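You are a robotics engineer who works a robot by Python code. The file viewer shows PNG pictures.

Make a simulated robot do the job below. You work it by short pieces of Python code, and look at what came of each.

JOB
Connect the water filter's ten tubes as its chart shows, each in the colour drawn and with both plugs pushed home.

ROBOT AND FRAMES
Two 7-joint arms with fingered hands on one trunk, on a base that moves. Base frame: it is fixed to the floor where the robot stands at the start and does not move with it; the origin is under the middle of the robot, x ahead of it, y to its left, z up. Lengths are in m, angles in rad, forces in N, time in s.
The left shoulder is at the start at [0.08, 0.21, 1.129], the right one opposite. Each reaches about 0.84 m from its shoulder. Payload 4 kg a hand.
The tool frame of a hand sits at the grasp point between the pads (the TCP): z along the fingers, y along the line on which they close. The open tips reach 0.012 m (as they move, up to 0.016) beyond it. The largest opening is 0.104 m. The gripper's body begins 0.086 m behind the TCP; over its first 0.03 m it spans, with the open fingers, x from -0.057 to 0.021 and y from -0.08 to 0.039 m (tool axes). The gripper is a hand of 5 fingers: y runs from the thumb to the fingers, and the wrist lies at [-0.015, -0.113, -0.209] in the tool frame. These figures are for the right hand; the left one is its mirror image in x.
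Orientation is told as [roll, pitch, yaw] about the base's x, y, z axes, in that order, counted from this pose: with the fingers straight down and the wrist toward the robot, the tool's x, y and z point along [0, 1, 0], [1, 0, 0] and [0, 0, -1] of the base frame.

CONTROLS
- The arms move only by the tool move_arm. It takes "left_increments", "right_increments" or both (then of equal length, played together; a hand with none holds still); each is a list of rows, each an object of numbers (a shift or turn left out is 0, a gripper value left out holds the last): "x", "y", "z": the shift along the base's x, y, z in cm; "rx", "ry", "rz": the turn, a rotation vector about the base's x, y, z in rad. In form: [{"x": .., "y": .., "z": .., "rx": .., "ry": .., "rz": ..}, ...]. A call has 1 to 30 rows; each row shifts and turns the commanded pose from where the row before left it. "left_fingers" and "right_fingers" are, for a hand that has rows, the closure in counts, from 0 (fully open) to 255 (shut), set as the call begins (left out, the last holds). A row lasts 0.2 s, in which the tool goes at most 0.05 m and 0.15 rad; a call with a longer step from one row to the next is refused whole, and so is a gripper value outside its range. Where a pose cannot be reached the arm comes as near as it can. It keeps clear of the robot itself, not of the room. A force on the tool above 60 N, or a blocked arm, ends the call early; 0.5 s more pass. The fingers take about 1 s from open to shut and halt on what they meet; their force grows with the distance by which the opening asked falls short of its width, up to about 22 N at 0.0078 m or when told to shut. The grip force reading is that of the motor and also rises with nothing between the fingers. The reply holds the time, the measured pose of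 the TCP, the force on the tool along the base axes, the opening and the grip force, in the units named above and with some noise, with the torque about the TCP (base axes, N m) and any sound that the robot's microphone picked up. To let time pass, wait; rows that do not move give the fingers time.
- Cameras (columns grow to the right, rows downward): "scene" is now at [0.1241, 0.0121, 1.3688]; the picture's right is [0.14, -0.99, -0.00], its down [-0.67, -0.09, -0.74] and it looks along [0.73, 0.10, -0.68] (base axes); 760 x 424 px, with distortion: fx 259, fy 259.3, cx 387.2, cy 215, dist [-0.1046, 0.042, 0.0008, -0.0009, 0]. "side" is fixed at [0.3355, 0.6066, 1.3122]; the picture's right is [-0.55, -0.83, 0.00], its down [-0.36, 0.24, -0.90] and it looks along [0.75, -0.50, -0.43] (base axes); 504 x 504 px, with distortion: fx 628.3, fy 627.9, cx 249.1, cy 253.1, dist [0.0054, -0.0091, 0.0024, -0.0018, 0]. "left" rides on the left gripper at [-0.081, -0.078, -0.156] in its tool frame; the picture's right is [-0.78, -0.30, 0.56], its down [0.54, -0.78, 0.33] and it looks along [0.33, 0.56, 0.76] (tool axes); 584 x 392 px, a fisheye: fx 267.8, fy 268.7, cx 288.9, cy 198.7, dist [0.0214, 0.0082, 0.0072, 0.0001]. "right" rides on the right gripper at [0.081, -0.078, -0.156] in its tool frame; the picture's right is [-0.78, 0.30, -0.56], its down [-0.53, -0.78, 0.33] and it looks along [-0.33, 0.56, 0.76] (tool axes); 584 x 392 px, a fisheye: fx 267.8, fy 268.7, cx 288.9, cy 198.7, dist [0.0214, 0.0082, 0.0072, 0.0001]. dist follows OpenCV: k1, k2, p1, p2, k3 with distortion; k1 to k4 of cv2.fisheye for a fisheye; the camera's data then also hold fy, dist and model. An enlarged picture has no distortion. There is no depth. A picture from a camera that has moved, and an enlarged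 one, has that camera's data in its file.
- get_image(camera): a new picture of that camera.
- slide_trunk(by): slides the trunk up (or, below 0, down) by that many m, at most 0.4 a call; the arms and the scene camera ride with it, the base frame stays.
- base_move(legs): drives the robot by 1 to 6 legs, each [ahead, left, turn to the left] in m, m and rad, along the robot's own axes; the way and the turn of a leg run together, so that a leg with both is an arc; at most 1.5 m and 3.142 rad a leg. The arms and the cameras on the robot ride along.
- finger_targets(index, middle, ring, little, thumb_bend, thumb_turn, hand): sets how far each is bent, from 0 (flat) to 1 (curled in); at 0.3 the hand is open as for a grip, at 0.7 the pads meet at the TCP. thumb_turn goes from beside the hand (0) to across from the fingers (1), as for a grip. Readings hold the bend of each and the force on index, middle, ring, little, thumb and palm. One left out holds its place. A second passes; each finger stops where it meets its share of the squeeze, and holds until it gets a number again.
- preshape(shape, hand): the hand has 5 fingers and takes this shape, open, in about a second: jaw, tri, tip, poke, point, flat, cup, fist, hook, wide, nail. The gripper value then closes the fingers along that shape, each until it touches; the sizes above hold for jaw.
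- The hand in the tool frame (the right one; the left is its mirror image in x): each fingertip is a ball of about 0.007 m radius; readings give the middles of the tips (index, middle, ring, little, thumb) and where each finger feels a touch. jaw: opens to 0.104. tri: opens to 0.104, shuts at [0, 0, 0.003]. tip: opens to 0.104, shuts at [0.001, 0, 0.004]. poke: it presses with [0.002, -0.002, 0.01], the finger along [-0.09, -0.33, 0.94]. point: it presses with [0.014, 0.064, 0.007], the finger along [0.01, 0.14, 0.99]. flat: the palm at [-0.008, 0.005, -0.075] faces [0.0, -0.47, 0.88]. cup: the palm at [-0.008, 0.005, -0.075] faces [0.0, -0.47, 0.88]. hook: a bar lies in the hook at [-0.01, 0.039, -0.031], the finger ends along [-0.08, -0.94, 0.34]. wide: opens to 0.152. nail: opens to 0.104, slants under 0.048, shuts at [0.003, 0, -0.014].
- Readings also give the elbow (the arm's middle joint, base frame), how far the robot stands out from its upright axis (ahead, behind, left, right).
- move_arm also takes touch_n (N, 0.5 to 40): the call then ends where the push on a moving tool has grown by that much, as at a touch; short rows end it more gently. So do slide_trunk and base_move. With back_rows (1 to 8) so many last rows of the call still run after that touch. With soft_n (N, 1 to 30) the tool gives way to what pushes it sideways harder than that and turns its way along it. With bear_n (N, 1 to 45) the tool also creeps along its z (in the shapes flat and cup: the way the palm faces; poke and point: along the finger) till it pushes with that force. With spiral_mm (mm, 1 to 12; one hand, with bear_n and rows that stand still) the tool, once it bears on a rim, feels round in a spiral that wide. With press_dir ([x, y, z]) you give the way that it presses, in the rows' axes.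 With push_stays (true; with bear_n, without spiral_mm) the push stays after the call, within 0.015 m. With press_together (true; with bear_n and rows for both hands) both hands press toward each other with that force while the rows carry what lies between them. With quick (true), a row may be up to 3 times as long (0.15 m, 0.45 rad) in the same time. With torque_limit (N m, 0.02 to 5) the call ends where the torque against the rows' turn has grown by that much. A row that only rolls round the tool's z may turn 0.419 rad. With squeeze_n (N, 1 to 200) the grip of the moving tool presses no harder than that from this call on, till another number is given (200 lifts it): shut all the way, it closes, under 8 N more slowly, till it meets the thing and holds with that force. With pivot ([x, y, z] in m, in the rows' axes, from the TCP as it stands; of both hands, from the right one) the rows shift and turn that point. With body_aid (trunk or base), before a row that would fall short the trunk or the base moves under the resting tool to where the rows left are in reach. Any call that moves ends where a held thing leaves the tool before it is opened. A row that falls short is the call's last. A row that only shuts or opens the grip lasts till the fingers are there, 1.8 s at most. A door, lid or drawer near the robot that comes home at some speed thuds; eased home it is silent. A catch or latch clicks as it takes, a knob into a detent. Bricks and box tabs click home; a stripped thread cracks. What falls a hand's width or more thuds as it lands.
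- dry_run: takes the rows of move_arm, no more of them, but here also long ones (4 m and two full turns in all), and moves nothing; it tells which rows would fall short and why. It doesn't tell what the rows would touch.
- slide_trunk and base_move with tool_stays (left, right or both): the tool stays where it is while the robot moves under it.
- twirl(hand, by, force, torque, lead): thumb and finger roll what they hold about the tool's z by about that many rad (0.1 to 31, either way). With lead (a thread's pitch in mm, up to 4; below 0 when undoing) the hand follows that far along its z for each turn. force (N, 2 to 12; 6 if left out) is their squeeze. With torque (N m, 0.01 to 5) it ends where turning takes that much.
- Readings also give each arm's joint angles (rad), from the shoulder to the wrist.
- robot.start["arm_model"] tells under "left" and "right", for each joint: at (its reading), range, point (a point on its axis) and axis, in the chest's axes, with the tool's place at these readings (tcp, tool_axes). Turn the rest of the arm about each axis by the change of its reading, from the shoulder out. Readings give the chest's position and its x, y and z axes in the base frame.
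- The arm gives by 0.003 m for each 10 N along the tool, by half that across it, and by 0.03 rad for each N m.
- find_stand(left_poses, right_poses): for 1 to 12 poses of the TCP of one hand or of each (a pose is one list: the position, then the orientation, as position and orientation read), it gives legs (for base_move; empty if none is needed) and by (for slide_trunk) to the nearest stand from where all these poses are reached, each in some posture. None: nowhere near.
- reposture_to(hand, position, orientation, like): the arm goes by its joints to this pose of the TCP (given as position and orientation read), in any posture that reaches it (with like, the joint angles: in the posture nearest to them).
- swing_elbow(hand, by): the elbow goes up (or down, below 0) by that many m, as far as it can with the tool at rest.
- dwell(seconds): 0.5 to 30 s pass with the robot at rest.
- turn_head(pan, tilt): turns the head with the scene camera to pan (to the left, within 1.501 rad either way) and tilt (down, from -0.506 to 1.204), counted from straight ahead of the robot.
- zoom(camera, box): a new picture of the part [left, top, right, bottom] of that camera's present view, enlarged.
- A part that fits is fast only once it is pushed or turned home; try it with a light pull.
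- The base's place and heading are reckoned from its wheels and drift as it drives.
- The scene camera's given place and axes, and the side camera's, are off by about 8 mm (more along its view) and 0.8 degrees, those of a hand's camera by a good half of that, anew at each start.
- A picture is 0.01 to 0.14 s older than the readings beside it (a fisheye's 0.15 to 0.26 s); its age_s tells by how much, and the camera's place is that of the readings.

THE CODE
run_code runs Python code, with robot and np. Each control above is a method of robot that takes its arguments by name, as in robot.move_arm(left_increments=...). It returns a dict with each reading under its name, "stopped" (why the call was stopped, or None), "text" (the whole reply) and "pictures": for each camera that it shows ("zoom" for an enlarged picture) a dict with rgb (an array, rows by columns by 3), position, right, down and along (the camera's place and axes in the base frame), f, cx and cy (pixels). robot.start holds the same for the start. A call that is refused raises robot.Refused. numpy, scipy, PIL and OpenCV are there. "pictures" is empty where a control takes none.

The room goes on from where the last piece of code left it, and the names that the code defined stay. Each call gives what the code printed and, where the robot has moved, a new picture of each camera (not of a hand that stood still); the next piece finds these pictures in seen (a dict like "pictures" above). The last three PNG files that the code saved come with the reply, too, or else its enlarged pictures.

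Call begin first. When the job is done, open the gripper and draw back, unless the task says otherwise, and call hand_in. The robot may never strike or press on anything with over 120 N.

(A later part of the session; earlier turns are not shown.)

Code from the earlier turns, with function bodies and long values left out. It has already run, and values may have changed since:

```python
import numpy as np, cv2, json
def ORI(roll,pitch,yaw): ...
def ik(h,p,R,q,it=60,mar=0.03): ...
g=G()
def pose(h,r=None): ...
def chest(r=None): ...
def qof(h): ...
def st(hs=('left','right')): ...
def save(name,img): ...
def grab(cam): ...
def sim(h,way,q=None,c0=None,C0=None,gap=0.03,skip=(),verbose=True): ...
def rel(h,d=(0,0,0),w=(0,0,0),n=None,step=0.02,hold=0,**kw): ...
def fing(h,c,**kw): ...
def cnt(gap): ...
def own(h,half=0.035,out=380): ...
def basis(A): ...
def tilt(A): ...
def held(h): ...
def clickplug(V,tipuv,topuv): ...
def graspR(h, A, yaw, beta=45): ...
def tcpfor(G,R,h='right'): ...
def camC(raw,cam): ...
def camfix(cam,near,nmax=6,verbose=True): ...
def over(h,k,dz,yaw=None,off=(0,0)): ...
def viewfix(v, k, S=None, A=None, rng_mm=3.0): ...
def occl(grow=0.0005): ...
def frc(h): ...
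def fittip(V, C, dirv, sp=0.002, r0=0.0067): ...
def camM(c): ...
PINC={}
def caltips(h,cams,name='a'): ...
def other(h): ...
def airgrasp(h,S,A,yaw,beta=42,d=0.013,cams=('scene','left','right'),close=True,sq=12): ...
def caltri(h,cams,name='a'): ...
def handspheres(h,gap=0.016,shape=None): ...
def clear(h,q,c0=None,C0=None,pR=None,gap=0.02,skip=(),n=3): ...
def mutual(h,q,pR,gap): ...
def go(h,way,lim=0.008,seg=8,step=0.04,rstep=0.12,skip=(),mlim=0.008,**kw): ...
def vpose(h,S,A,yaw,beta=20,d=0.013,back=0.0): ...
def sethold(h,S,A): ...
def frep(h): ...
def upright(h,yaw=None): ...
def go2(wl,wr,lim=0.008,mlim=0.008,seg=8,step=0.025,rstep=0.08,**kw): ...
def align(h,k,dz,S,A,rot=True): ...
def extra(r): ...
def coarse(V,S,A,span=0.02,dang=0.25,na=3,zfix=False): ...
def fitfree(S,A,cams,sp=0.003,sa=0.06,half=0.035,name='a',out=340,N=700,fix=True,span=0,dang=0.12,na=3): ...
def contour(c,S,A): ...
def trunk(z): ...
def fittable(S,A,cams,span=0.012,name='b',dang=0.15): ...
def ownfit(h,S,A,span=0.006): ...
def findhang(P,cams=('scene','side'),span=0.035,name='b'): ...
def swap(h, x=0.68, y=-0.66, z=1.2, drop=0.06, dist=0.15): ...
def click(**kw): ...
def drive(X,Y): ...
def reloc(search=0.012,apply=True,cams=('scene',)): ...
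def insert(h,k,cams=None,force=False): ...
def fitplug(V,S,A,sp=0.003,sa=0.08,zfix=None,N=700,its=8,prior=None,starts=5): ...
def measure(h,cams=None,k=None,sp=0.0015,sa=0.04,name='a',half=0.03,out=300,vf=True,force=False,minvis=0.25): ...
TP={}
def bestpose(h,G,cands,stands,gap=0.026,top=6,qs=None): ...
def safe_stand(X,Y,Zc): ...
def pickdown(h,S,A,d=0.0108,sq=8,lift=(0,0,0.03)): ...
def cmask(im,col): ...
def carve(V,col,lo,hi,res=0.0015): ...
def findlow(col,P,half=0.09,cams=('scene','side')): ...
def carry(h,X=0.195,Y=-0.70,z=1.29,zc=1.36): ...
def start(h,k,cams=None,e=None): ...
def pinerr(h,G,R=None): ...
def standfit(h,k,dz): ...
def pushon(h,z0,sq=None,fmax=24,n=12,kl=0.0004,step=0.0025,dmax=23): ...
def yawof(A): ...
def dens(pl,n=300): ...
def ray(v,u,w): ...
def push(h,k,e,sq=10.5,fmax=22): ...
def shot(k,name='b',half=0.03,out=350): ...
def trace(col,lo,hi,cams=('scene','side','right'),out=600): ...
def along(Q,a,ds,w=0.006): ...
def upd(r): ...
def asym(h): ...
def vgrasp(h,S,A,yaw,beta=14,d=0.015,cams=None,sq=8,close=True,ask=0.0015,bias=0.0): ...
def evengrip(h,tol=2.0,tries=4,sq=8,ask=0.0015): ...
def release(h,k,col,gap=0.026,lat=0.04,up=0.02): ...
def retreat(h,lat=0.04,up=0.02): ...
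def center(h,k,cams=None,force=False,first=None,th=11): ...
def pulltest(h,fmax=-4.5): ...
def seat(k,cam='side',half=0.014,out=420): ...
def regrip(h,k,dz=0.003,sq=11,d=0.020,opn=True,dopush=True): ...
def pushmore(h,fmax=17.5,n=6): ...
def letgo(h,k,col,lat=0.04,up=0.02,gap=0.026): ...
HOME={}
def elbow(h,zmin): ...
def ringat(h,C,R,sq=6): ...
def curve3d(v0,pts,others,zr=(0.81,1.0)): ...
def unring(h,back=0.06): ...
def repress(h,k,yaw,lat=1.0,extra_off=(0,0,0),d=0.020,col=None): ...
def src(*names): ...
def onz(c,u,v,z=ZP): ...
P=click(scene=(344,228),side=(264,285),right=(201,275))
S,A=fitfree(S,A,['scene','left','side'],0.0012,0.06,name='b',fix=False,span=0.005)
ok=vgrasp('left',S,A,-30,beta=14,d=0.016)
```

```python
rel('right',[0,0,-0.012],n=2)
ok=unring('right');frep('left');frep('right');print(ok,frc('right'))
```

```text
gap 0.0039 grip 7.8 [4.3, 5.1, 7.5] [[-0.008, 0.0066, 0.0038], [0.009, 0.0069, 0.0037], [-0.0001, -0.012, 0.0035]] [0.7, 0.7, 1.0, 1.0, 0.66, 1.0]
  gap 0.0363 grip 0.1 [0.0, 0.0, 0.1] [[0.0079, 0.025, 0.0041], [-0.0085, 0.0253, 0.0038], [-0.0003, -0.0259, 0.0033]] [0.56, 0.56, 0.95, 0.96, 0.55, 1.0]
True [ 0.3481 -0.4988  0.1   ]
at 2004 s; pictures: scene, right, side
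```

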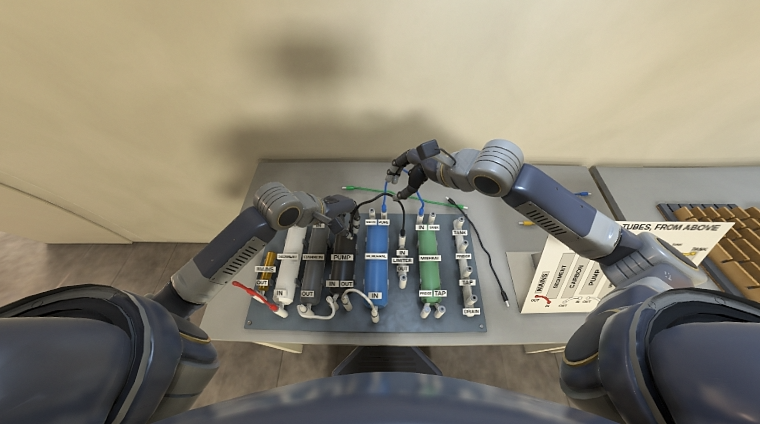

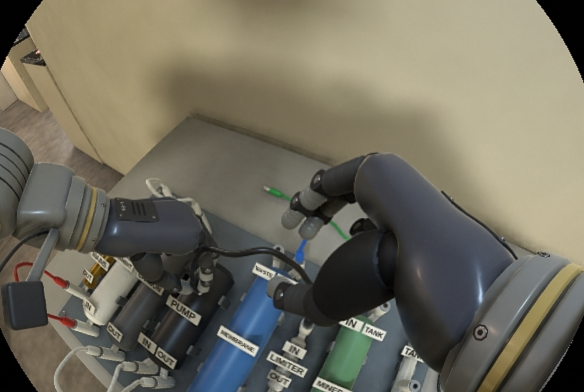

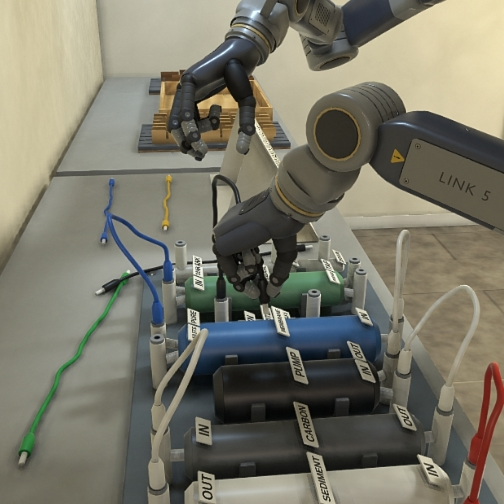

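```python
ok=go('right',([0.68,-0.88,1.14],ORI(25,0,15)),step=0.03)
if ok:
    measure('left',sp=0.002,sa=0.08)
    ok=go('left',over('left','memW',0.045,-24,off=(-0.03,0.015)),step=0.015,touch_n=4)
    frep('left')
if ok: ok=go('left',over('left','memW',0.02,-24),step=0.012,lim=0.003)
if ok: ok=insert('left','memW');print(ok)
if ok: pushmore('left',fmax=16.5,n=3)
shot('memW')
```

```text
left tilt [-6.4  3. ] inhand [ 2.4 -4.2 17.3] [ 0.18 -0.08  0.98] {'scene': 33.2, 'left': 22.2, 'right': 18.3, 'side': 36.5} [ 0.6017 -0.6284  0.9388] 
  gap 0.0039 grip 7.8 [4.1, 5.0, 7.6] [[-0.008, 0.0066, 0.0038], [0.009, 0.0069, 0.0037], [-0.0001, -0.012, 0.0035]] [0.7, 0.7, 1.0, 1.0, 0.66, 1.0]
left tilt [-0.1  0. ] inhand [ 3.  -4.1 15.5] [ 0.18 -0.08  0.98] {'scene': 4.9, 'left': 18.8, 'right': 9.8, 'side': 38.8} ('tip-hole mm', array([-0.8,  0.3, 11.3]))  sc[0.3 0.2] le[ 1.2 -1. ] riNone si[0.  0.2]
left tilt [-0.3 -0.8] inhand [ 2.2 -5.3 16.2] [ 0.17 -0.08  0.98] {'scene': 21.4, 'left': 6.8, 'right': 7.5, 'side': 38.0} ('tip-hole mm', array([ 0.4, -1.3,  1.3]))  sc[0.4 0.3] le[-0.1  0.2] riNone si[-0.1  0.3]
left tilt [0.1 2.3] inhand [ 3.1 -4.1 16.4] [ 0.2  -0.1   0.97] {'scene': 16.0, 'left': 14.1, 'right': 9.0, 'side': 39.4} ('tip-hole mm', array([-0.1,  1.1,  2.7]))  sc[0.4 0.1] leNone riNone si[-0.1  0.3]
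  in 6.9 [0.6 1.  3.5]
  gap 0.0044 grip 10.0 [4.4, 5.3, 10.0] [[-0.0089, 0.005, 0.0043], [0.009, 0.0069, 0.0037], [-0.0006, -0.0124, 0.0031]] [0.7, 0.7, 1.0, 1.0, 0.66, 1.0]
  >> heard: snap
  push 8.4:6.1(-0,1) 10.9:4.8(1,1) 11.9:6.9(-0,1) 12.8:8.5(1,1) 14.1:10.9(-0,1) 14.1:13.0(-1,1) 19.6:10.6(-1,1) SNAP [-0.6  0.8 10.6]
  gap 0.0044 grip 10.0 [8.4, 10.8, 12.4] [[-0.0089, 0.005, 0.0043], [0.009, 0.0069, 0.0037], [0.0003, -0.0114, 0.0023]] [0.7, 0.7, 1.0, 1.0, 0.66, 1.0]
True
  more -1.3:13.0 -2.0:16.0 -2.2:16.2
  gap 0.0046 grip 9.9 [8.0, 10.2, 13.6] [[-0.0089, 0.005, 0.0043], [0.009, 0.0069, 0.0037], [0.0003, -0.0114, 0.0023]] [0.7, 0.7, 1.0, 1.0, 0.66, 1.0]
at 2025 s; pictures: scene, right, left, side, a.png, b.png
```

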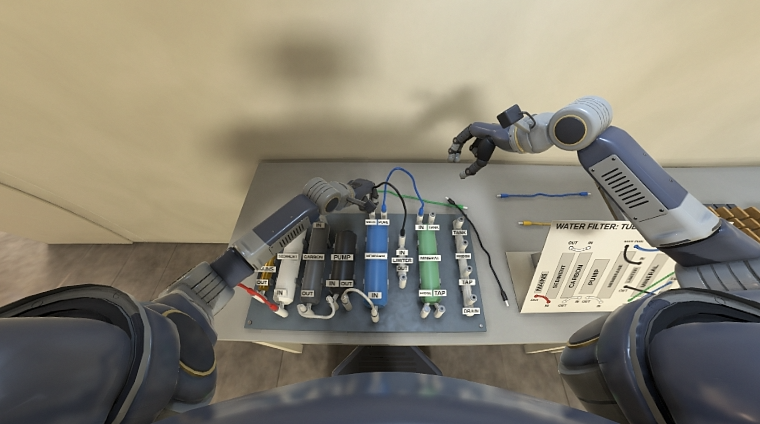

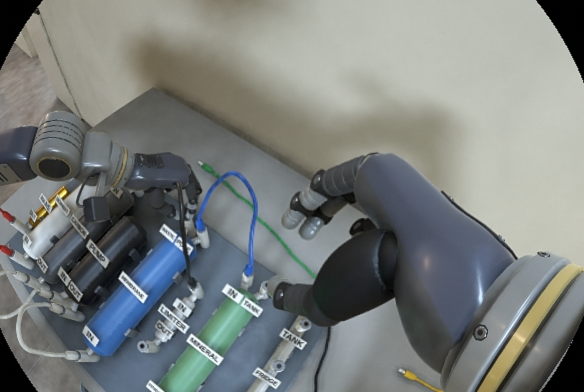

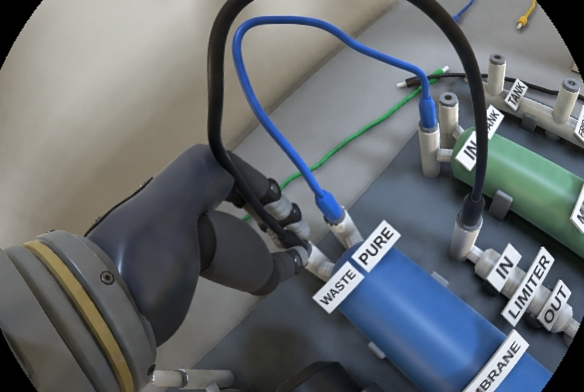

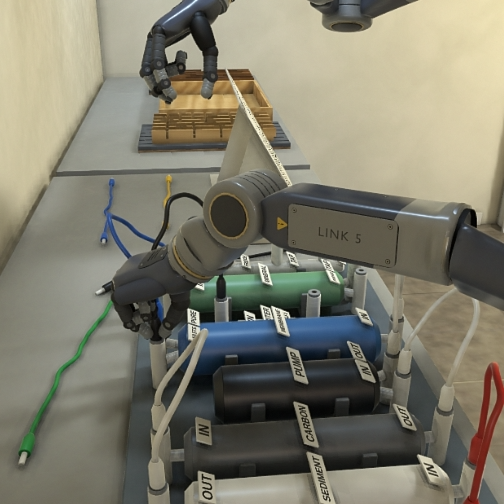

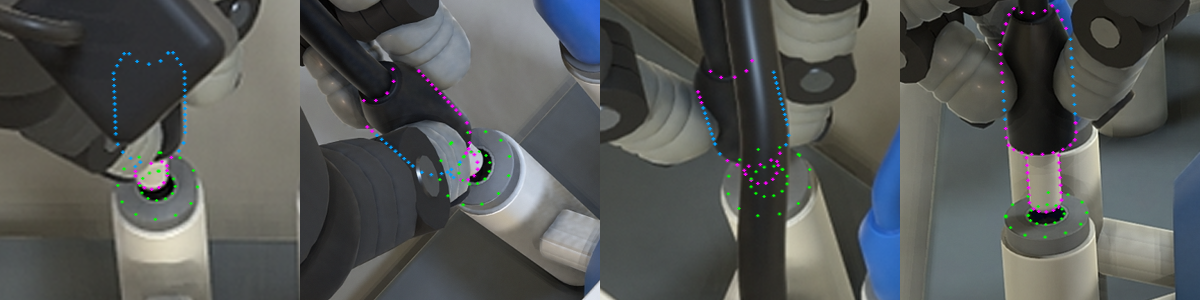

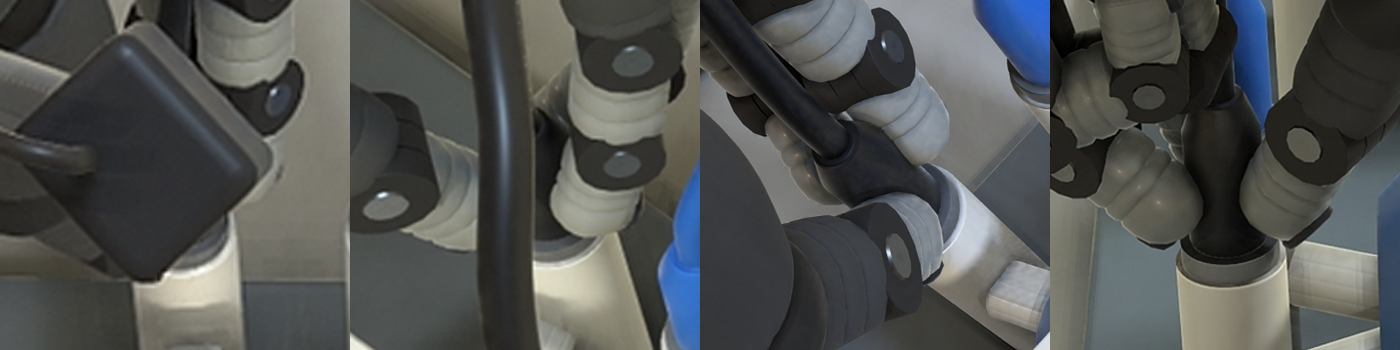

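```python
ok=letgo('left','memW','black',lat=0.04,up=0.03);HOME['memW']=1
if ok: ok=go('left',([0.75,-0.60,1.12],ORI(-10,0,-24)),step=0.02,touch_n=4)
print(ok)
save('b',np.hstack([seat(k,'side',out=300) for k in ('memW','memP','limI','minI')]))
```

```text
True
at 2039 s; pictures: scene, left, side, c.png, b.png
```

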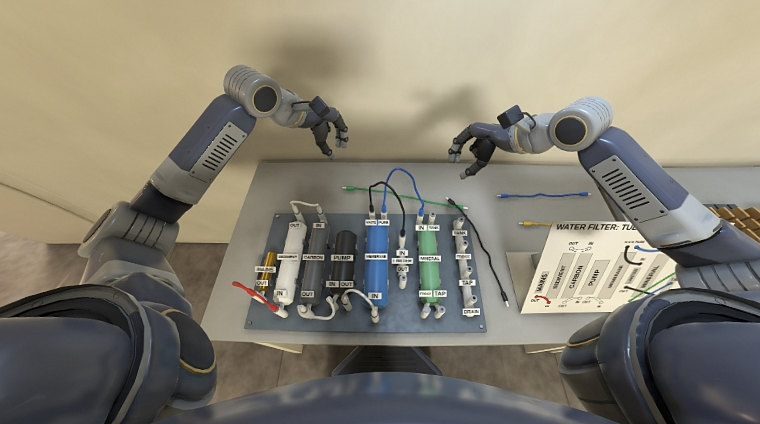

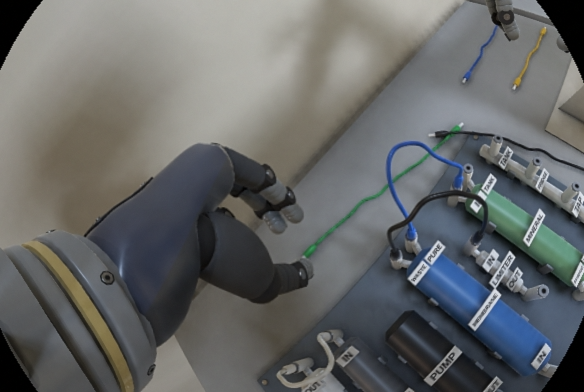

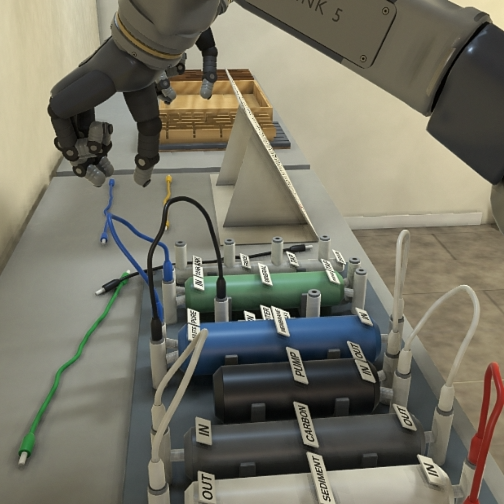

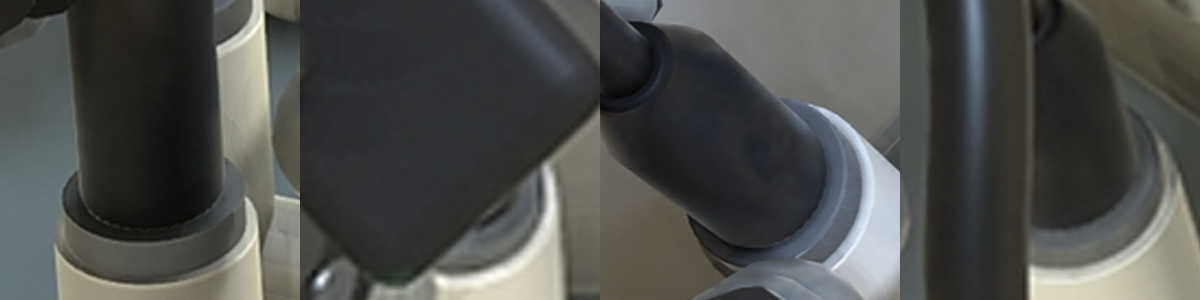

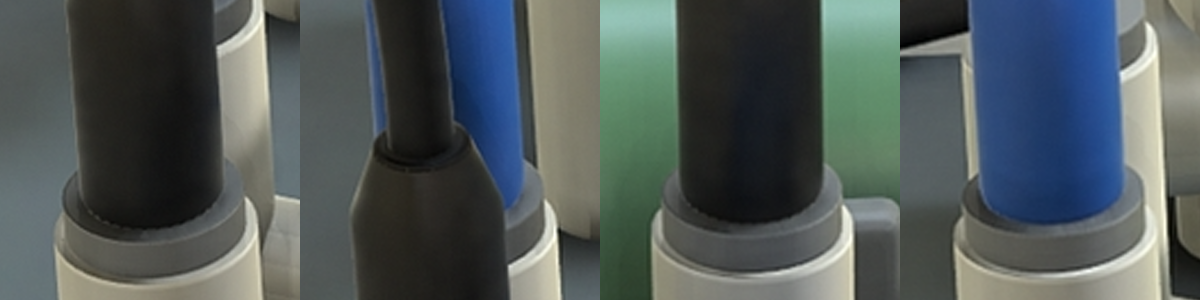

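```python
S,A=TP['yel']
cands=[(r,p,y) for r in (0,-6,-12,-18,-24) for p in (0,8,16) for y in (0,-10,-20,-30)]
o=bestpose('left',S-A*0.010,cands,[[0.22,-1.0,1.27],[0.24,-1.06,1.27],[0.24,-1.06,1.32],[0.24,-1.12,1.32]],top=0)
best={}
for x in o:
    k=x[1]
    if k not in best: best[k]=x
for k in sorted(best,key=lambda k:(-k[0],abs(k[2]),k[1])):
    if best[k][0][0]>0.012: print(best[k])
```

```text
((0.017, 'arm', 'chart'), (0, 16, 0), [0.24, -1.12, 1.32], array([-0.2 ,  1.17, -2.03,  0.84,  1.1 , -0.87,  1.42]))
((0.021, 'arm', 'chart'), (0, 16, -10), [0.24, -1.12, 1.32], array([-0.19,  1.18, -2.06,  0.86,  1.15, -0.79,  1.24]))
((0.025, 'arm', 'chart'), (0, 16, -20), [0.24, -1.12, 1.32], array([-0.17,  1.2 , -2.09,  0.86,  1.22, -0.71,  1.04]))
((0.03, 'arm', 'chart'), (0, 16, -30), [0.24, -1.12, 1.32], array([-0.18,  1.22, -2.15,  0.85,  1.34, -0.63,  0.81]))
((0.016, 'arm', 'chart'), (-6, 16, 0), [0.24, -1.12, 1.32], array([-0.12,  1.16, -2.03,  0.91,  1.06, -0.79,  1.48]))
((0.023, 'arm', 'chart'), (-6, 16, -10), [0.24, -1.12, 1.32], array([-0.11,  1.17, -2.05,  0.91,  1.14, -0.71,  1.27]))
((0.014, 'arm', 'chart'), (-6, 8, -20), [0.24, -1.06, 1.27], array([-0.19,  1.26, -2.03,  0.99,  1.01, -0.7 ,  1.31]))
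((0.03, 'arm', 'chart'), (-6, 16, -20), [0.24, -1.06, 1.27], array([-0.24,  1.26, -1.99,  0.84,  1.32, -0.76,  1.02]))
((0.014, 'arm', 'chart'), (-6, 0, -30), [0.24, -1.06, 1.27], array([-0.04,  1.09, -1.82,  1.09,  0.64, -0.68,  1.16]))
((0.026, 'arm', 'chart'), (-6, 8, -30), [0.24, -1.06, 1.27], array([-0.18,  1.29, -2.08,  0.97,  1.15, -0.59,  1.06]))
((0.039, 'arm', 'chart'), (-6, 16, -30), [0.24, -1.12, 1.32], array([-0.13,  1.22, -2.16,  0.85,  1.48, -0.55,  0.73]))
((0.02, 'arm', 'chart'), (-12, 16, 0), [0.24, -1.06, 1.27], array([-0.19,  1.23, -1.94,  0.94,  1.1 , -0.82,  1.54]))
((0.03, 'arm', 'chart'), (-12, 16, -10), [0.24, -1.06, 1.27], array([-0.18,  1.24, -1.96,  0.91,  1.21, -0.74,  1.29]))
((0.014, 'arm', 'chart'), (-12, 0, -20), [0.24, -1.06, 1.27], array([-0.01,  1.04, -1.78,  1.12,  0.53, -0.71,  1.38]))
((0.025, 'arm', 'chart'), (-12, 8, -20), [0.24, -1.06, 1.27], array([-0.07,  1.07, -1.73,  1.02,  0.83, -0.75,  1.15]))
((0.041, 'arm', 'chart'), (-12, 16, -20), [0.24, -1.06, 1.27], array([-0.18,  1.25, -1.98,  0.87,  1.36, -0.68,  1.  ]))
((0.03, 'arm', 'chart'), (-12, 0, -30), [0.24, -1.06, 1.27], array([-0.07,  1.25, -2.11,  1.09,  0.78, -0.44,  1.4 ]))
((0.04, 'arm', 'chart'), (-12, 8, -30), [0.24, -1.06, 1.27], array([-0.06,  1.1 , -1.75,  0.98,  1.01, -0.67,  0.85]))
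((0.05, 'arm', 'chart'), (-12, 16, -30), [0.24, -1.06, 1.27], array([-0.19,  1.26, -2.01,  0.82,  1.57, -0.64,  0.68]))
((0.027, 'arm', 'chart'), (-18, 16, 0), [0.24, -1.06, 1.27], array([-0.08,  1.04, -1.64,  1.  ,  0.82, -0.87,  1.47]))
((0.023, 'arm', 'chart'), (-18, 8, -10), [0.24, -1.06, 1.27], array([-0.02,  1.02, -1.7 ,  1.07,  0.69, -0.76,  1.41]))
((0.041, 'arm', 'chart'), (-18, 16, -10), [0.24, -1.06, 1.27], array([-0.11,  1.22, -1.95,  0.96,  1.2 , -0.66,  1.32]))
((0.03, 'arm', 'chart'), (-18, 0, -20), [0.24, -1.06, 1.27], array([-0.01,  1.18, -2.04,  1.13,  0.59, -0.51,  1.65]))
((0.037, 'arm', 'chart'), (-18, 8, -20), [0.24, -1.06, 1.27], array([-0.07,  1.23, -2.03,  1.03,  1.05, -0.51,  1.31]))
((0.053, 'arm', 'chart'), (-18, 16, -20), [0.24, -1.06, 1.27], array([-0.12,  1.23, -1.97,  0.9 ,  1.41, -0.6 ,  0.97]))
((0.048, 'arm', 'chart'), (-18, 0, -30), [0.24, -1.06, 1.27], array([-0.03,  1.25, -2.14,  1.07,  0.84, -0.31,  1.4 ]))
((0.051, 'arm', 'chart'), (-18, 8, -30), [0.22, -1.0, 1.27], array([-0.29,  1.08, -1.58,  0.64,  1.28, -0.6 ,  0.58]))
((0.063, 'arm', 'chart'), (-18, 16, -30), [0.24, -1.06, 1.27], array([-0.15,  1.24, -2.  ,  0.82,  1.69, -0.58,  0.59]))
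((0.018, 'arm', 'chart'), (-24, 8, 0), [0.24, -1.06, 1.27], array([-0.03,  1.15, -1.97,  1.13,  0.63, -0.68,  1.94]))
((0.033, 'arm', 'chart'), (-24, 16, 0), [0.24, -1.06, 1.27], array([-0.05,  1.18, -1.95,  1.04,  0.97, -0.64,  1.69]))
((0.027, 'arm', 'chart'), (-24, 0, -10), [0.24, -1.06, 1.27], array([ 0.03,  1.11, -1.98,  1.17,  0.39, -0.58,  1.92]))
((0.033, 'arm', 'chart'), (-24, 8, -10), [0.24, -1.06, 1.27], array([-0.01,  1.17, -1.99,  1.09,  0.79, -0.53,  1.66]))
((0.047, 'arm', 'chart'), (-24, 16, -10), [0.22, -1.0, 1.27], array([-0.28,  1.06, -1.53,  0.66,  1.12, -0.68,  1.08]))
((0.046, 'arm', 'chart'), (-24, 0, -20), [0.24, -1.06, 1.27], array([ 0.05,  1.14, -2.02,  1.12,  0.57, -0.39,  1.66]))
((0.049, 'arm', 'chart'), (-24, 8, -20), [0.24, -1.12, 1.32], array([ 0.06,  1.19, -2.27,  1.  ,  1.09, -0.19,  1.36]))
((0.062, 'arm', 'chart'), (-24, 16, -20), [0.24, -1.06, 1.27], array([-0.02,  1.04, -1.64,  0.91,  1.21, -0.68,  0.85]))
((0.064, 'hand', 'chart'), (-24, 0, -30), [0.24, -1.06, 1.27], array([-0.02,  1.26, -2.22,  1.05,  0.94, -0.15,  1.4 ]))
((0.064, 'arm', 'chart'), (-24, 8, -30), [0.22, -1.0, 1.27], array([-0.25,  1.05, -1.55,  0.63,  1.42, -0.55,  0.45]))
((0.077, 'arm', 'chart'), (-24, 16, -30), [0.24, -1.06, 1.27], array([-0.1 ,  1.21, -1.96,  0.8 ,  1.81, -0.55,  0.47]))
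at 2039 s; pictures: none, as the robot has not moved
```

```python
ok=go2(([0.68,-0.66,1.19],ORI(-5,0,-15)),([0.66,-0.99,1.28],ORI(25,0,15)))
print(ok,safe_stand(0.235,-1.06,1.32),safe_stand(0.235,-1.06,1.27))
if ok and safe_stand(0.235,-1.06,1.32):
    drive(0.19,-1.06);drive(0.235,-1.06);reloc(0.02)
    if safe_stand(0.235,-1.06,1.27): trunk(1.27)
    reloc(0.008)
st('left');st('right')
S,A=fittable(*TP['yel'],['right','side'])
R=ORI(-12,4,-26);T=tcpfor(S-A*0.010,R,'left')
sim('left',[(T+[0.03,0.14,0.16],R),(T+[0.01,0.05,0.06],R),(T+[0,0,0.02],R),(T,R),(T+[0.06,0.115,0.005],R),(T+[0.06,0.115,0.02],ORI(0,0,-22)),(T+[0.06,0.115,0.0],ORI(0,0,-22))])
```

```text
True True True
robot [ 0.1881 -1.0611  0.    ] 0.42
robot [ 0.2369 -1.0612  0.    ] 0.07
reloc n 7 shift mm [ 1.3 -1.5] deg -0.14 res 0.11
reloc n 7 shift mm [-0. -0.] deg -0.01 res 0.09
L [ 0.7261 -0.994   1.1424] [ -4.9   0.  -15.2] F [0.1 0.5 0. ] gap 0.0251 grip 0.1 q [ 0.58  1.4  -1.12  1.86  1.05 -1.59  0.87] elb [ 0.55 -0.67  1.21]
R [ 0.7085 -1.3219  1.2331] [25.2 -0.  15. ] F [0.3 0.1 0.7] gap 0.0363 grip 0.1 q [ 1.24  1.54 -0.98  1.63  1.84 -1.44  0.33] elb [ 0.4  -1.56  1.25]
table plug [ 0.7269 -1.1914  0.81  ] moved [ 0.3 -1.3  1. ] [ 0.023  1.    -0.014] [57.6, 27.5]
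l [ 0.76  -1.061  0.973] ok [ 0.47  1.07 -1.36  1.52  0.92 -1.14  0.6 ] elb [ 0.54 -0.71  1.12] [('hand-chart', 0.105), ('tips-sock', 0.127), ('tips-cart', 0.129)]
l [ 0.74  -1.151  0.873] ok [ 0.2   0.92 -1.44  1.29  0.69 -0.94  0.77] elb [ 0.55 -0.78  1.09] [('arm-chart', 0.028), ('hand-chart', 0.043), ('hand-table', 0.077)]
l [ 0.73  -1.201  0.833] ok [-0.    0.9  -1.42  1.1   0.62 -0.84  0.86] elb [ 0.55 -0.83  1.08] [('arm-chart', 0.015), ('hand-table', 0.037), ('hand-chart', 0.04)]
l [ 0.73  -1.201  0.813] ok [-0.02  0.87 -1.42  1.05  0.61 -0.79  0.86] elb [ 0.54 -0.84  1.08] [('hand-table', 0.017), ('arm-chart', 0.023), ('hand-chart', 0.044)]
l [ 0.79  -1.086  0.818] ok [ 0.29  0.9  -1.46  1.06  0.87 -0.73  0.47] elb [ 0.54 -0.77  1.08] [('hand-table', 0.018), ('arm-chart', 0.036), ('hand-chart', 0.058)]
l [ 0.79  -1.086  0.833] ok [ 0.25  0.91 -1.52  1.19  0.47 -0.88  0.81] elb [ 0.54 -0.77  1.09] [('hand-table', 0.029), ('arm-chart', 0.062), ('hand-plate', 0.072)]
l [ 0.79  -1.086  0.813] ok [ 0.23  0.89 -1.53  1.14  0.45 -0.83  0.82] elb [ 0.54 -0.78  1.08] [('hand-table', 0.016), ('arm-chart', 0.066), ('hand-plate', 0.07)]
at 2047 s; pictures: scene, right, left, side, b.png
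```

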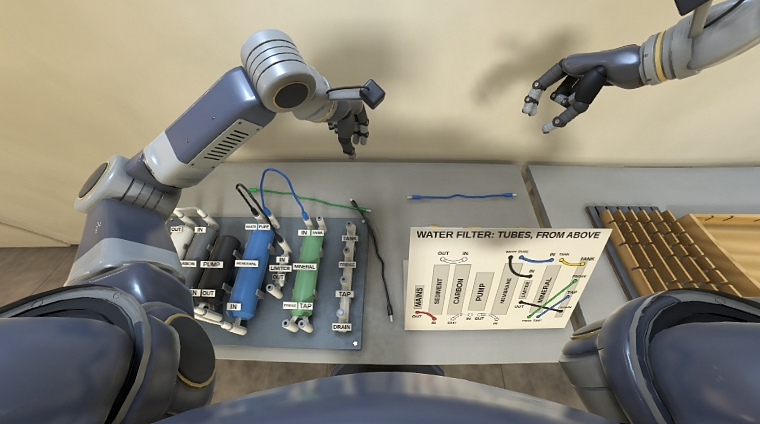

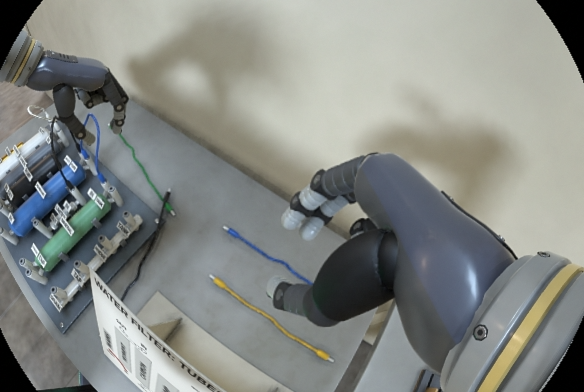

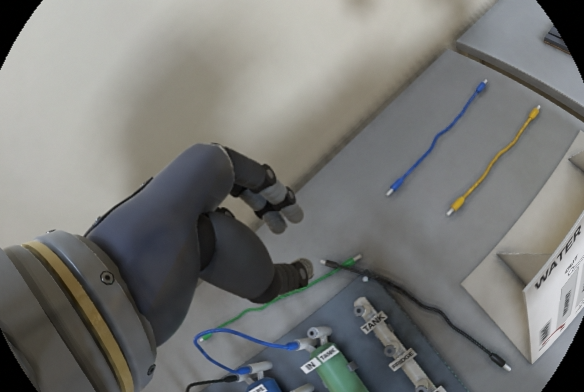

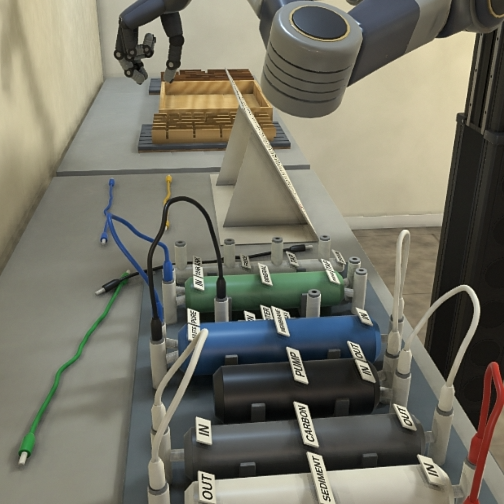

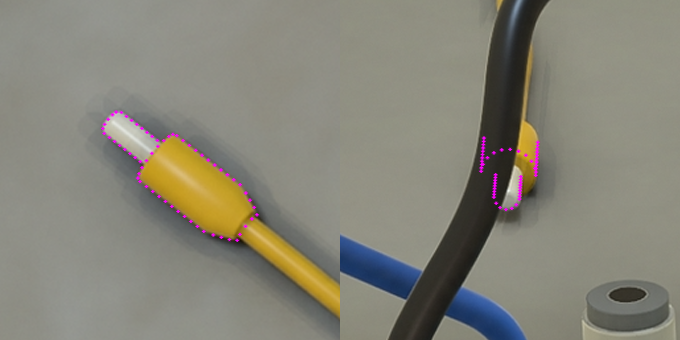

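```python
R=ORI(-24,2,-24);T=tcpfor(S-A*0.010,R,'left')
upd(robot.preshape(shape='tip',hand='left'));fing('left',cnt(0.032));frep('left')
way=[(T+[0.03,0.14,0.16],R),(T+[0.01,0.06,0.06],R),(T+[0,0,0.02],R)]
sim('left',way+[(T,R),(T+[0.06,0.115,0.005],R)])
ok=go('left',way,step=0.02,lim=0.002,touch_n=5);print(ok)
if ok:
    S2,A2=ownfit('left',S,A);save('a',g.ims[0]);pinerr('left',S2-A2*0.010)
print(clear('left',qof('left'),n=4))
```

```text
gap 0.0302 grip 0.0 [0.0, 0.0, 0.1] [[-0.0005, 0.0202, 0.0043], [0.0083, -0.0036, -0.0479], [-0.0005, -0.0211, 0.0025]] [0.6, 0.93, 0.95, 0.97, 0.58, 1.0]
l [ 0.76  -1.06   0.972] ok [ 0.57  0.96 -1.3   1.51  1.03 -1.04  0.52] elb [ 0.51 -0.7   1.09] [('arm-plug', 0.12), ('hand-chart', 0.126), ('tips-sock', 0.126)]
l [ 0.74  -1.14   0.872] ok [ 0.35  0.8  -1.38  1.32  0.8  -0.81  0.64] elb [ 0.51 -0.76  1.06] [('hand-chart', 0.053), ('arm-chart', 0.061), ('hand-table', 0.075)]
l [ 0.73  -1.2    0.832] ok [ 0.11  0.78 -1.34  1.13  0.7  -0.69  0.76] elb [ 0.52 -0.81  1.06] [('arm-chart', 0.034), ('hand-table', 0.035), ('hand-chart', 0.052)]
l [ 0.73  -1.2    0.812] ok [ 0.09  0.76 -1.35  1.07  0.71 -0.63  0.74] elb [ 0.52 -0.81  1.05] [('hand-table', 0.015), ('arm-chart', 0.038), ('hand-chart', 0.059)]
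l [ 0.79  -1.085  0.817] ok [ 0.36  0.82 -1.38  1.02  1.11 -0.64  0.25] elb [ 0.51 -0.75  1.06] [('hand-table', 0.016), ('arm-chart', 0.056), ('hand-sock', 0.057)]
True
own fit moved [-1.1 -0.3  0. ] [35.9]
  G-pinch in tool mm [ 7.7  0.7 18.6]
[(0.03, 'arm', 'chart'), (0.036, 'hand', 'table'), (0.05, 'hand', 'chart'), (0.076, 'hand', 'fin')]
at 2068 s; pictures: scene, left, side, a.png
```

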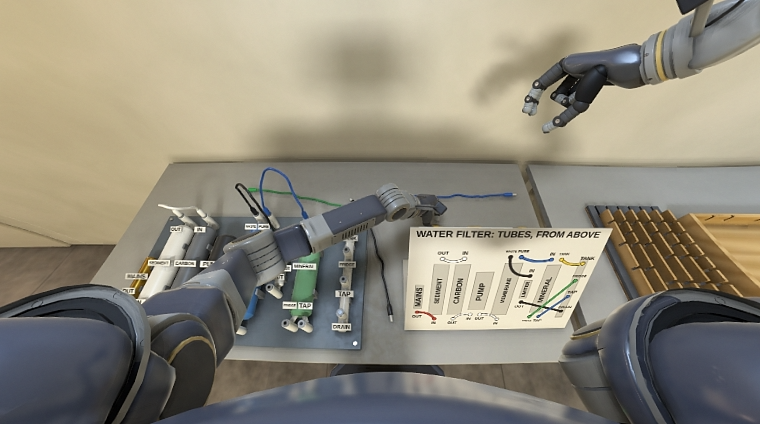

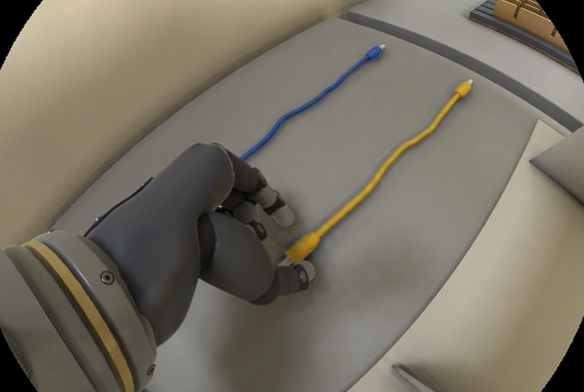

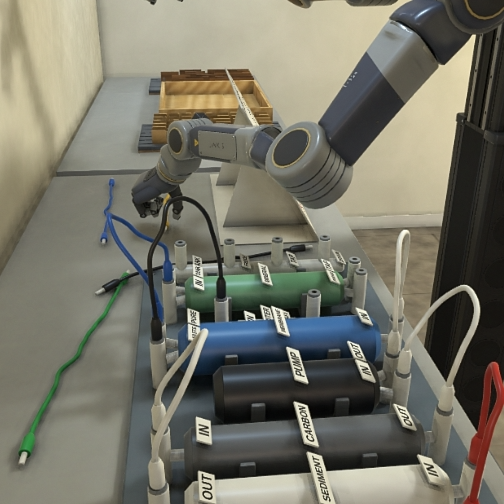

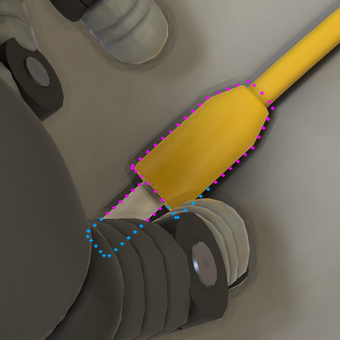

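```python
ok=pickdown('left',S2,A2,d=0.010,sq=6,lift=(0,0,0.005));print(ok)
if g.r['left_finger forces'][4]>2 and g.r['left_finger_gap']>0.004:
    p,R=pose('left')
    ok=go('left',[(p+[0.012,0.04,0],R),(p+[0.055,0.125,0],R)],step=0.012,lim=0.002,touch_n=4);frep('left')
    rel('left',[0,0,-0.007],n=4,touch_n=1.5);fing('left',cnt(0.034));rel('left',[0,0,0.05],n=3)
    upd(robot.preshape(shape='tri',hand='left'));fing('left',cnt(0.028))
st('left')
```

```text
own fit moved [-0.  0.  0.] [37.0]
  G-pinch in tool mm [ 7.7  0.7 18.6]
STOP stopped in row 6 (left hand): the force on the tool changed by as much as was asked; the commanded pose now lies on the row's line, as far along as the tool got
  touch [ 0.7306 -1.2014  0.8134] [0.7, 0.0, 0.0, 0.0, 0.0, 0.0]
  pinch z 0.8115
  gap 0.0103 grip 5.6 [4.3, 0.1, 4.0] [[-0.0018, 0.0093, 0.0034], [0.0088, -0.0043, -0.0486], [0.0004, -0.0125, 0.0019]] [0.68, 0.94, 0.96, 0.98, 0.65, 1.0]
  gap 0.007 grip 2.8 [0.7, 0.0, 1.5] [[-0.0016, 0.005, 0.0029], [0.0088, -0.0018, -0.0575], [-0.0011, -0.0072, 0.0008]] [0.71, 1.0, 1.0, 1.0, 0.67, 1.0]
True
L [ 0.7304 -1.2008  0.8193] [-23.9   2.  -24.1] F [ 0.2 -1.1  1.2] gap 0.007 grip 2.8 q [ 0.1   0.76 -1.34  1.1   0.7  -0.66  0.74] elb [ 0.52 -0.81  1.05]
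at 2073 s; pictures: scene, left, side, a.png
```

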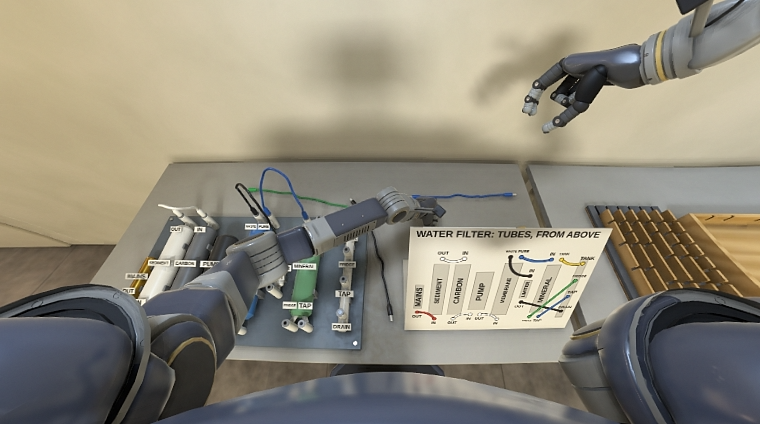

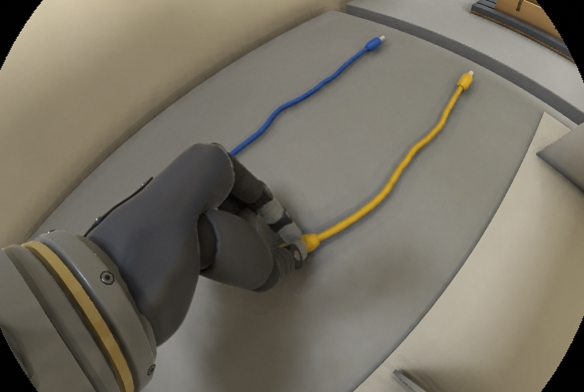

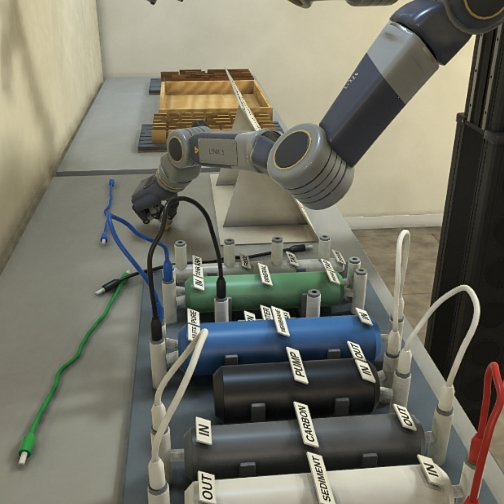

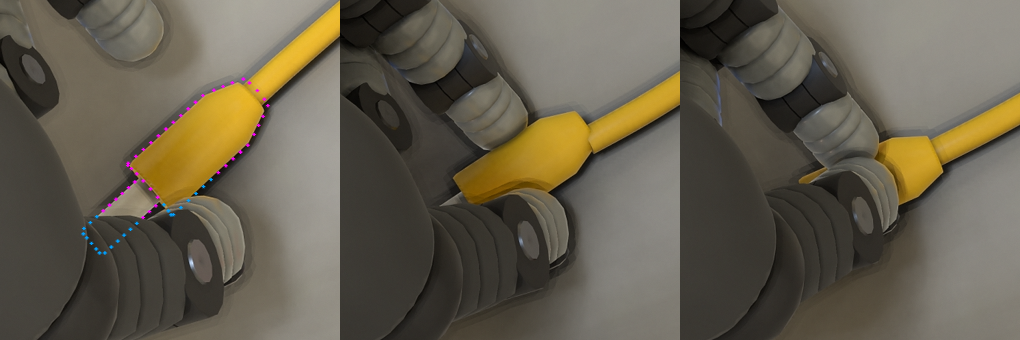

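```python
fing('left',cnt(0.032));R=ORI(-22,-3,-24)
ok=go('left',(pose('left')[0]+[0,0,0.012],R),step=0.01,lim=0.002)
S2,A2=fittable(S2,np.array([0.25,0.97,0]),['left','right'],span=0.004,dang=0.2)
S2,A2=ownfit('left',S2,A2,span=0.002);e=pinerr('left',S2-A2*0.010)
rel('left',[e[0],e[1],e[2]+0.006],n=2)
r=rel('left',[0,0,-0.012],n=8,touch_n=3.0);print(pose('left')[0],g.r['left_finger forces'],frc('left'))
c=grab('left');print((c['position']+camM(c)@PINC['left'][0]))
fing('left',255,squeeze_n=4);frep('left');upd(robot.dwell(seconds=0.6));frep('left');print(frc('left'))
save('a',own('left',0.035,340)['rgb']);print(clear('left',qof('left'),n=3))
```

```text
left no holes
table plug [ 0.7272 -1.1891  0.8078] moved [ 1.5  2.6 -1.2] [ 0.22   0.975 -0.014] [4.0, 61.2]
own fit moved [3.7 0.3 0. ] [32.9]
  G-pinch in tool mm [11.3 -1.4 18.1]
STOP stopped in row 3 (left hand): the force on the tool changed by as much as was asked; the commanded pose now lies on the row's line, as far along as the tool got
[ 0.7307 -1.1976  0.8146] [0.0, 0.0, 0.0, 0.0, 0.2, 0.1] [0.0527 0.3567 0.8   ]
[ 0.7289 -1.1984  0.8117]
  gap 0.0077 grip 4.6 [3.7, 0.0, 4.0] [[-0.0011, 0.0111, 0.0043], [0.0089, -0.0032, -0.0501], [-0.0003, -0.0125, 0.0028]] [0.66, 0.95, 0.97, 0.98, 0.67, 1.0]
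  gap 0.0069 grip 3.4 [4.1, 0.0, 4.3] [[-0.0011, 0.0111, 0.0043], [0.0082, -0.0029, -0.0541], [-0.0003, -0.0125, 0.0028]] [0.66, 0.98, 0.99, 1.0, 0.67, 1.0]
[0.3709 0.3854 1.92  ]
[(0.016, 'hand', 'table'), (0.032, 'arm', 'chart'), (0.049, 'hand', 'chart')]
at 2080 s; pictures: scene, left, side, b.png, a.png
```

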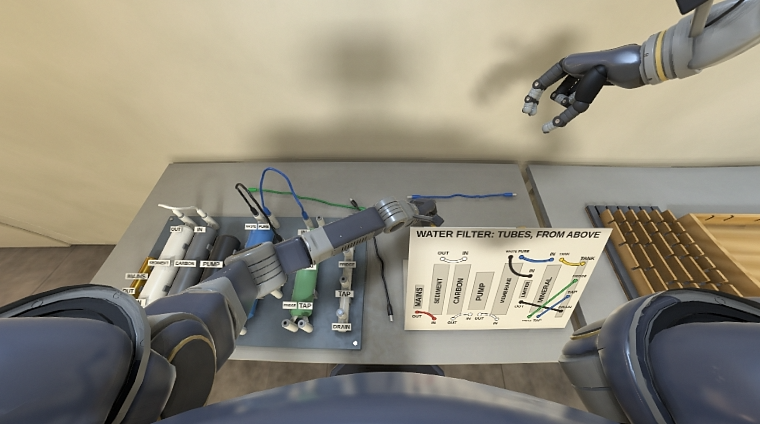

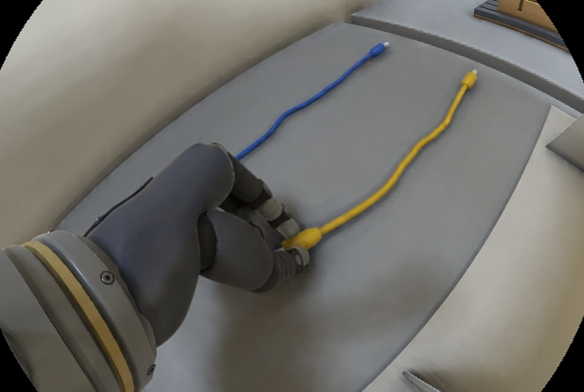

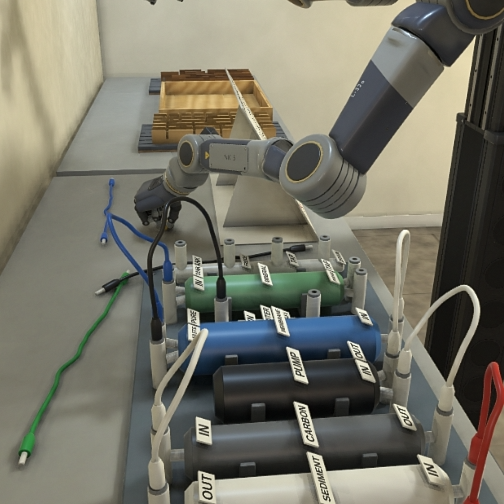

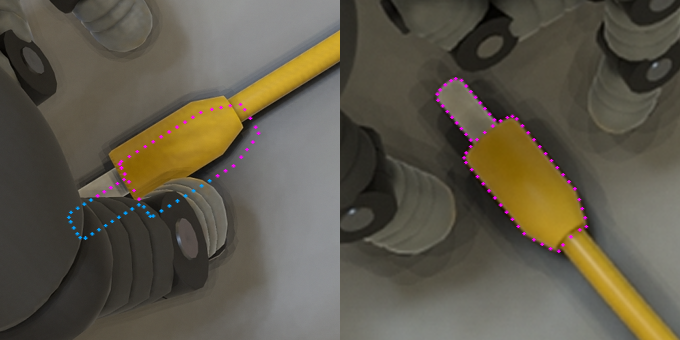

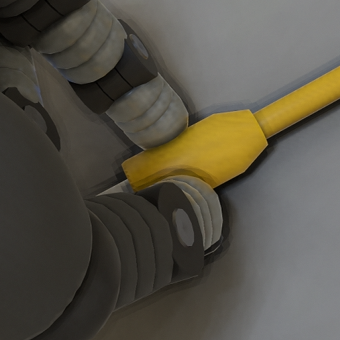

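```python
p,R=pose('left')
ok=go('left',[(p+[0.008,0.03,0.001],R)],step=0.01,lim=0.002,touch_n=4);frep('left');print(frc('left'))
if ok and g.r['left_finger forces'][4]>2:
    ok=go('left',[(p+[0.05,0.125,0.001],R)],step=0.015,lim=0.002,touch_n=4);frep('left');print(frc('left'))
    fing('left',cnt(0.034));rel('left',[0,0,0.05],n=3)
    upd(robot.preshape(shape='tri',hand='left'));fing('left',cnt(0.028))
st('left')
```

```text
gap 0.006 grip 3.2 [3.7, 0.1, 3.3] [[-0.0011, 0.0101, 0.0047], [0.0082, -0.0035, -0.0554], [-0.0012, -0.0125, 0.0029]] [0.67, 0.98, 1.0, 1.0, 0.67, 1.0]
[0.3189 0.2613 1.8   ]
  gap 0.0073 grip 4.0 [3.7, 0.0, 4.0] [[-0.0018, 0.009, 0.0039], [0.0082, -0.0035, -0.0554], [-0.0013, -0.0106, 0.0033]] [0.68, 0.98, 1.0, 1.0, 0.67, 1.0]
[-0.7809 -0.922   2.5   ]
L [ 0.783  -1.0708  0.8642] [-22.1  -3.2 -23.7] F [-1.1  0.5 -0.2] gap 0.0286 grip 0.0 q [ 0.54  0.83 -1.46  1.3   0.94 -0.68  0.4 ] elb [ 0.49 -0.72  1.06]
at 2092 s; pictures: scene, left, side
```

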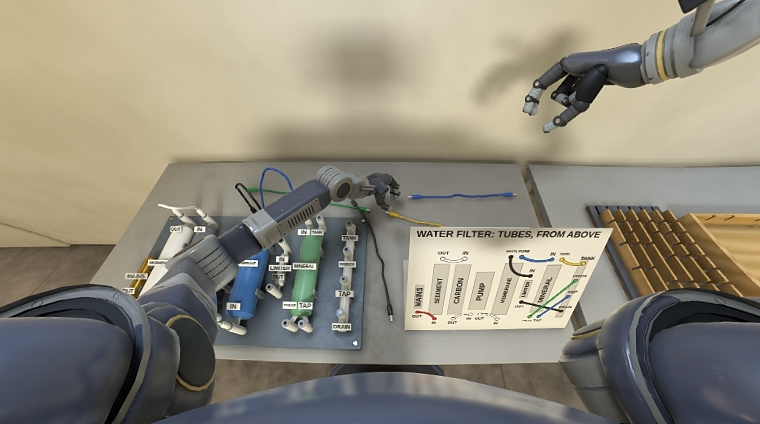

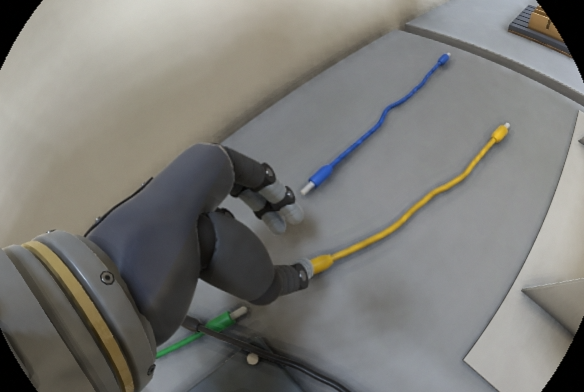

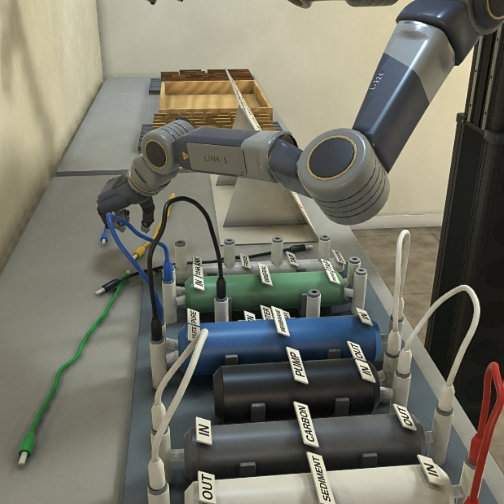

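```python
ok=go('left',(pose('left')[0]+[0.0,0.0,0.03],ORI(0,0,-22)),step=0.02);elbow('left',1.12)
S,A=fittable([0.785,-1.066],[0.4,0.9],['scene','right','side'],span=0.012,dang=0.2)
R=ORI(0,0,yawof(A));T=tcpfor(S-A*0.010,R,'left');print(yawof(A))
ok=go('left',(T+[0,0,0.02],R),step=0.02,lim=0.002)
if ok:
    S2,A2=ownfit('left',S,A);save('a',g.ims[0]);pinerr('left',S2-A2*0.010)
```

```text
elbow left 1.1 -> [ 0.55 -0.74  1.12]
table plug [ 0.7788 -1.0664  0.8091] moved [-6.2 -0.4  0.1] [ 0.375  0.927 -0.019] [57.3, 53.5, 44.0]
-22.005549379290937
own fit moved [ 0.4 -0.2  0. ] [39.6]
  G-pinch in tool mm [ 1.4 -0.9 22.4]
at 2095 s; pictures: scene, left, side, b.png, a.png
```

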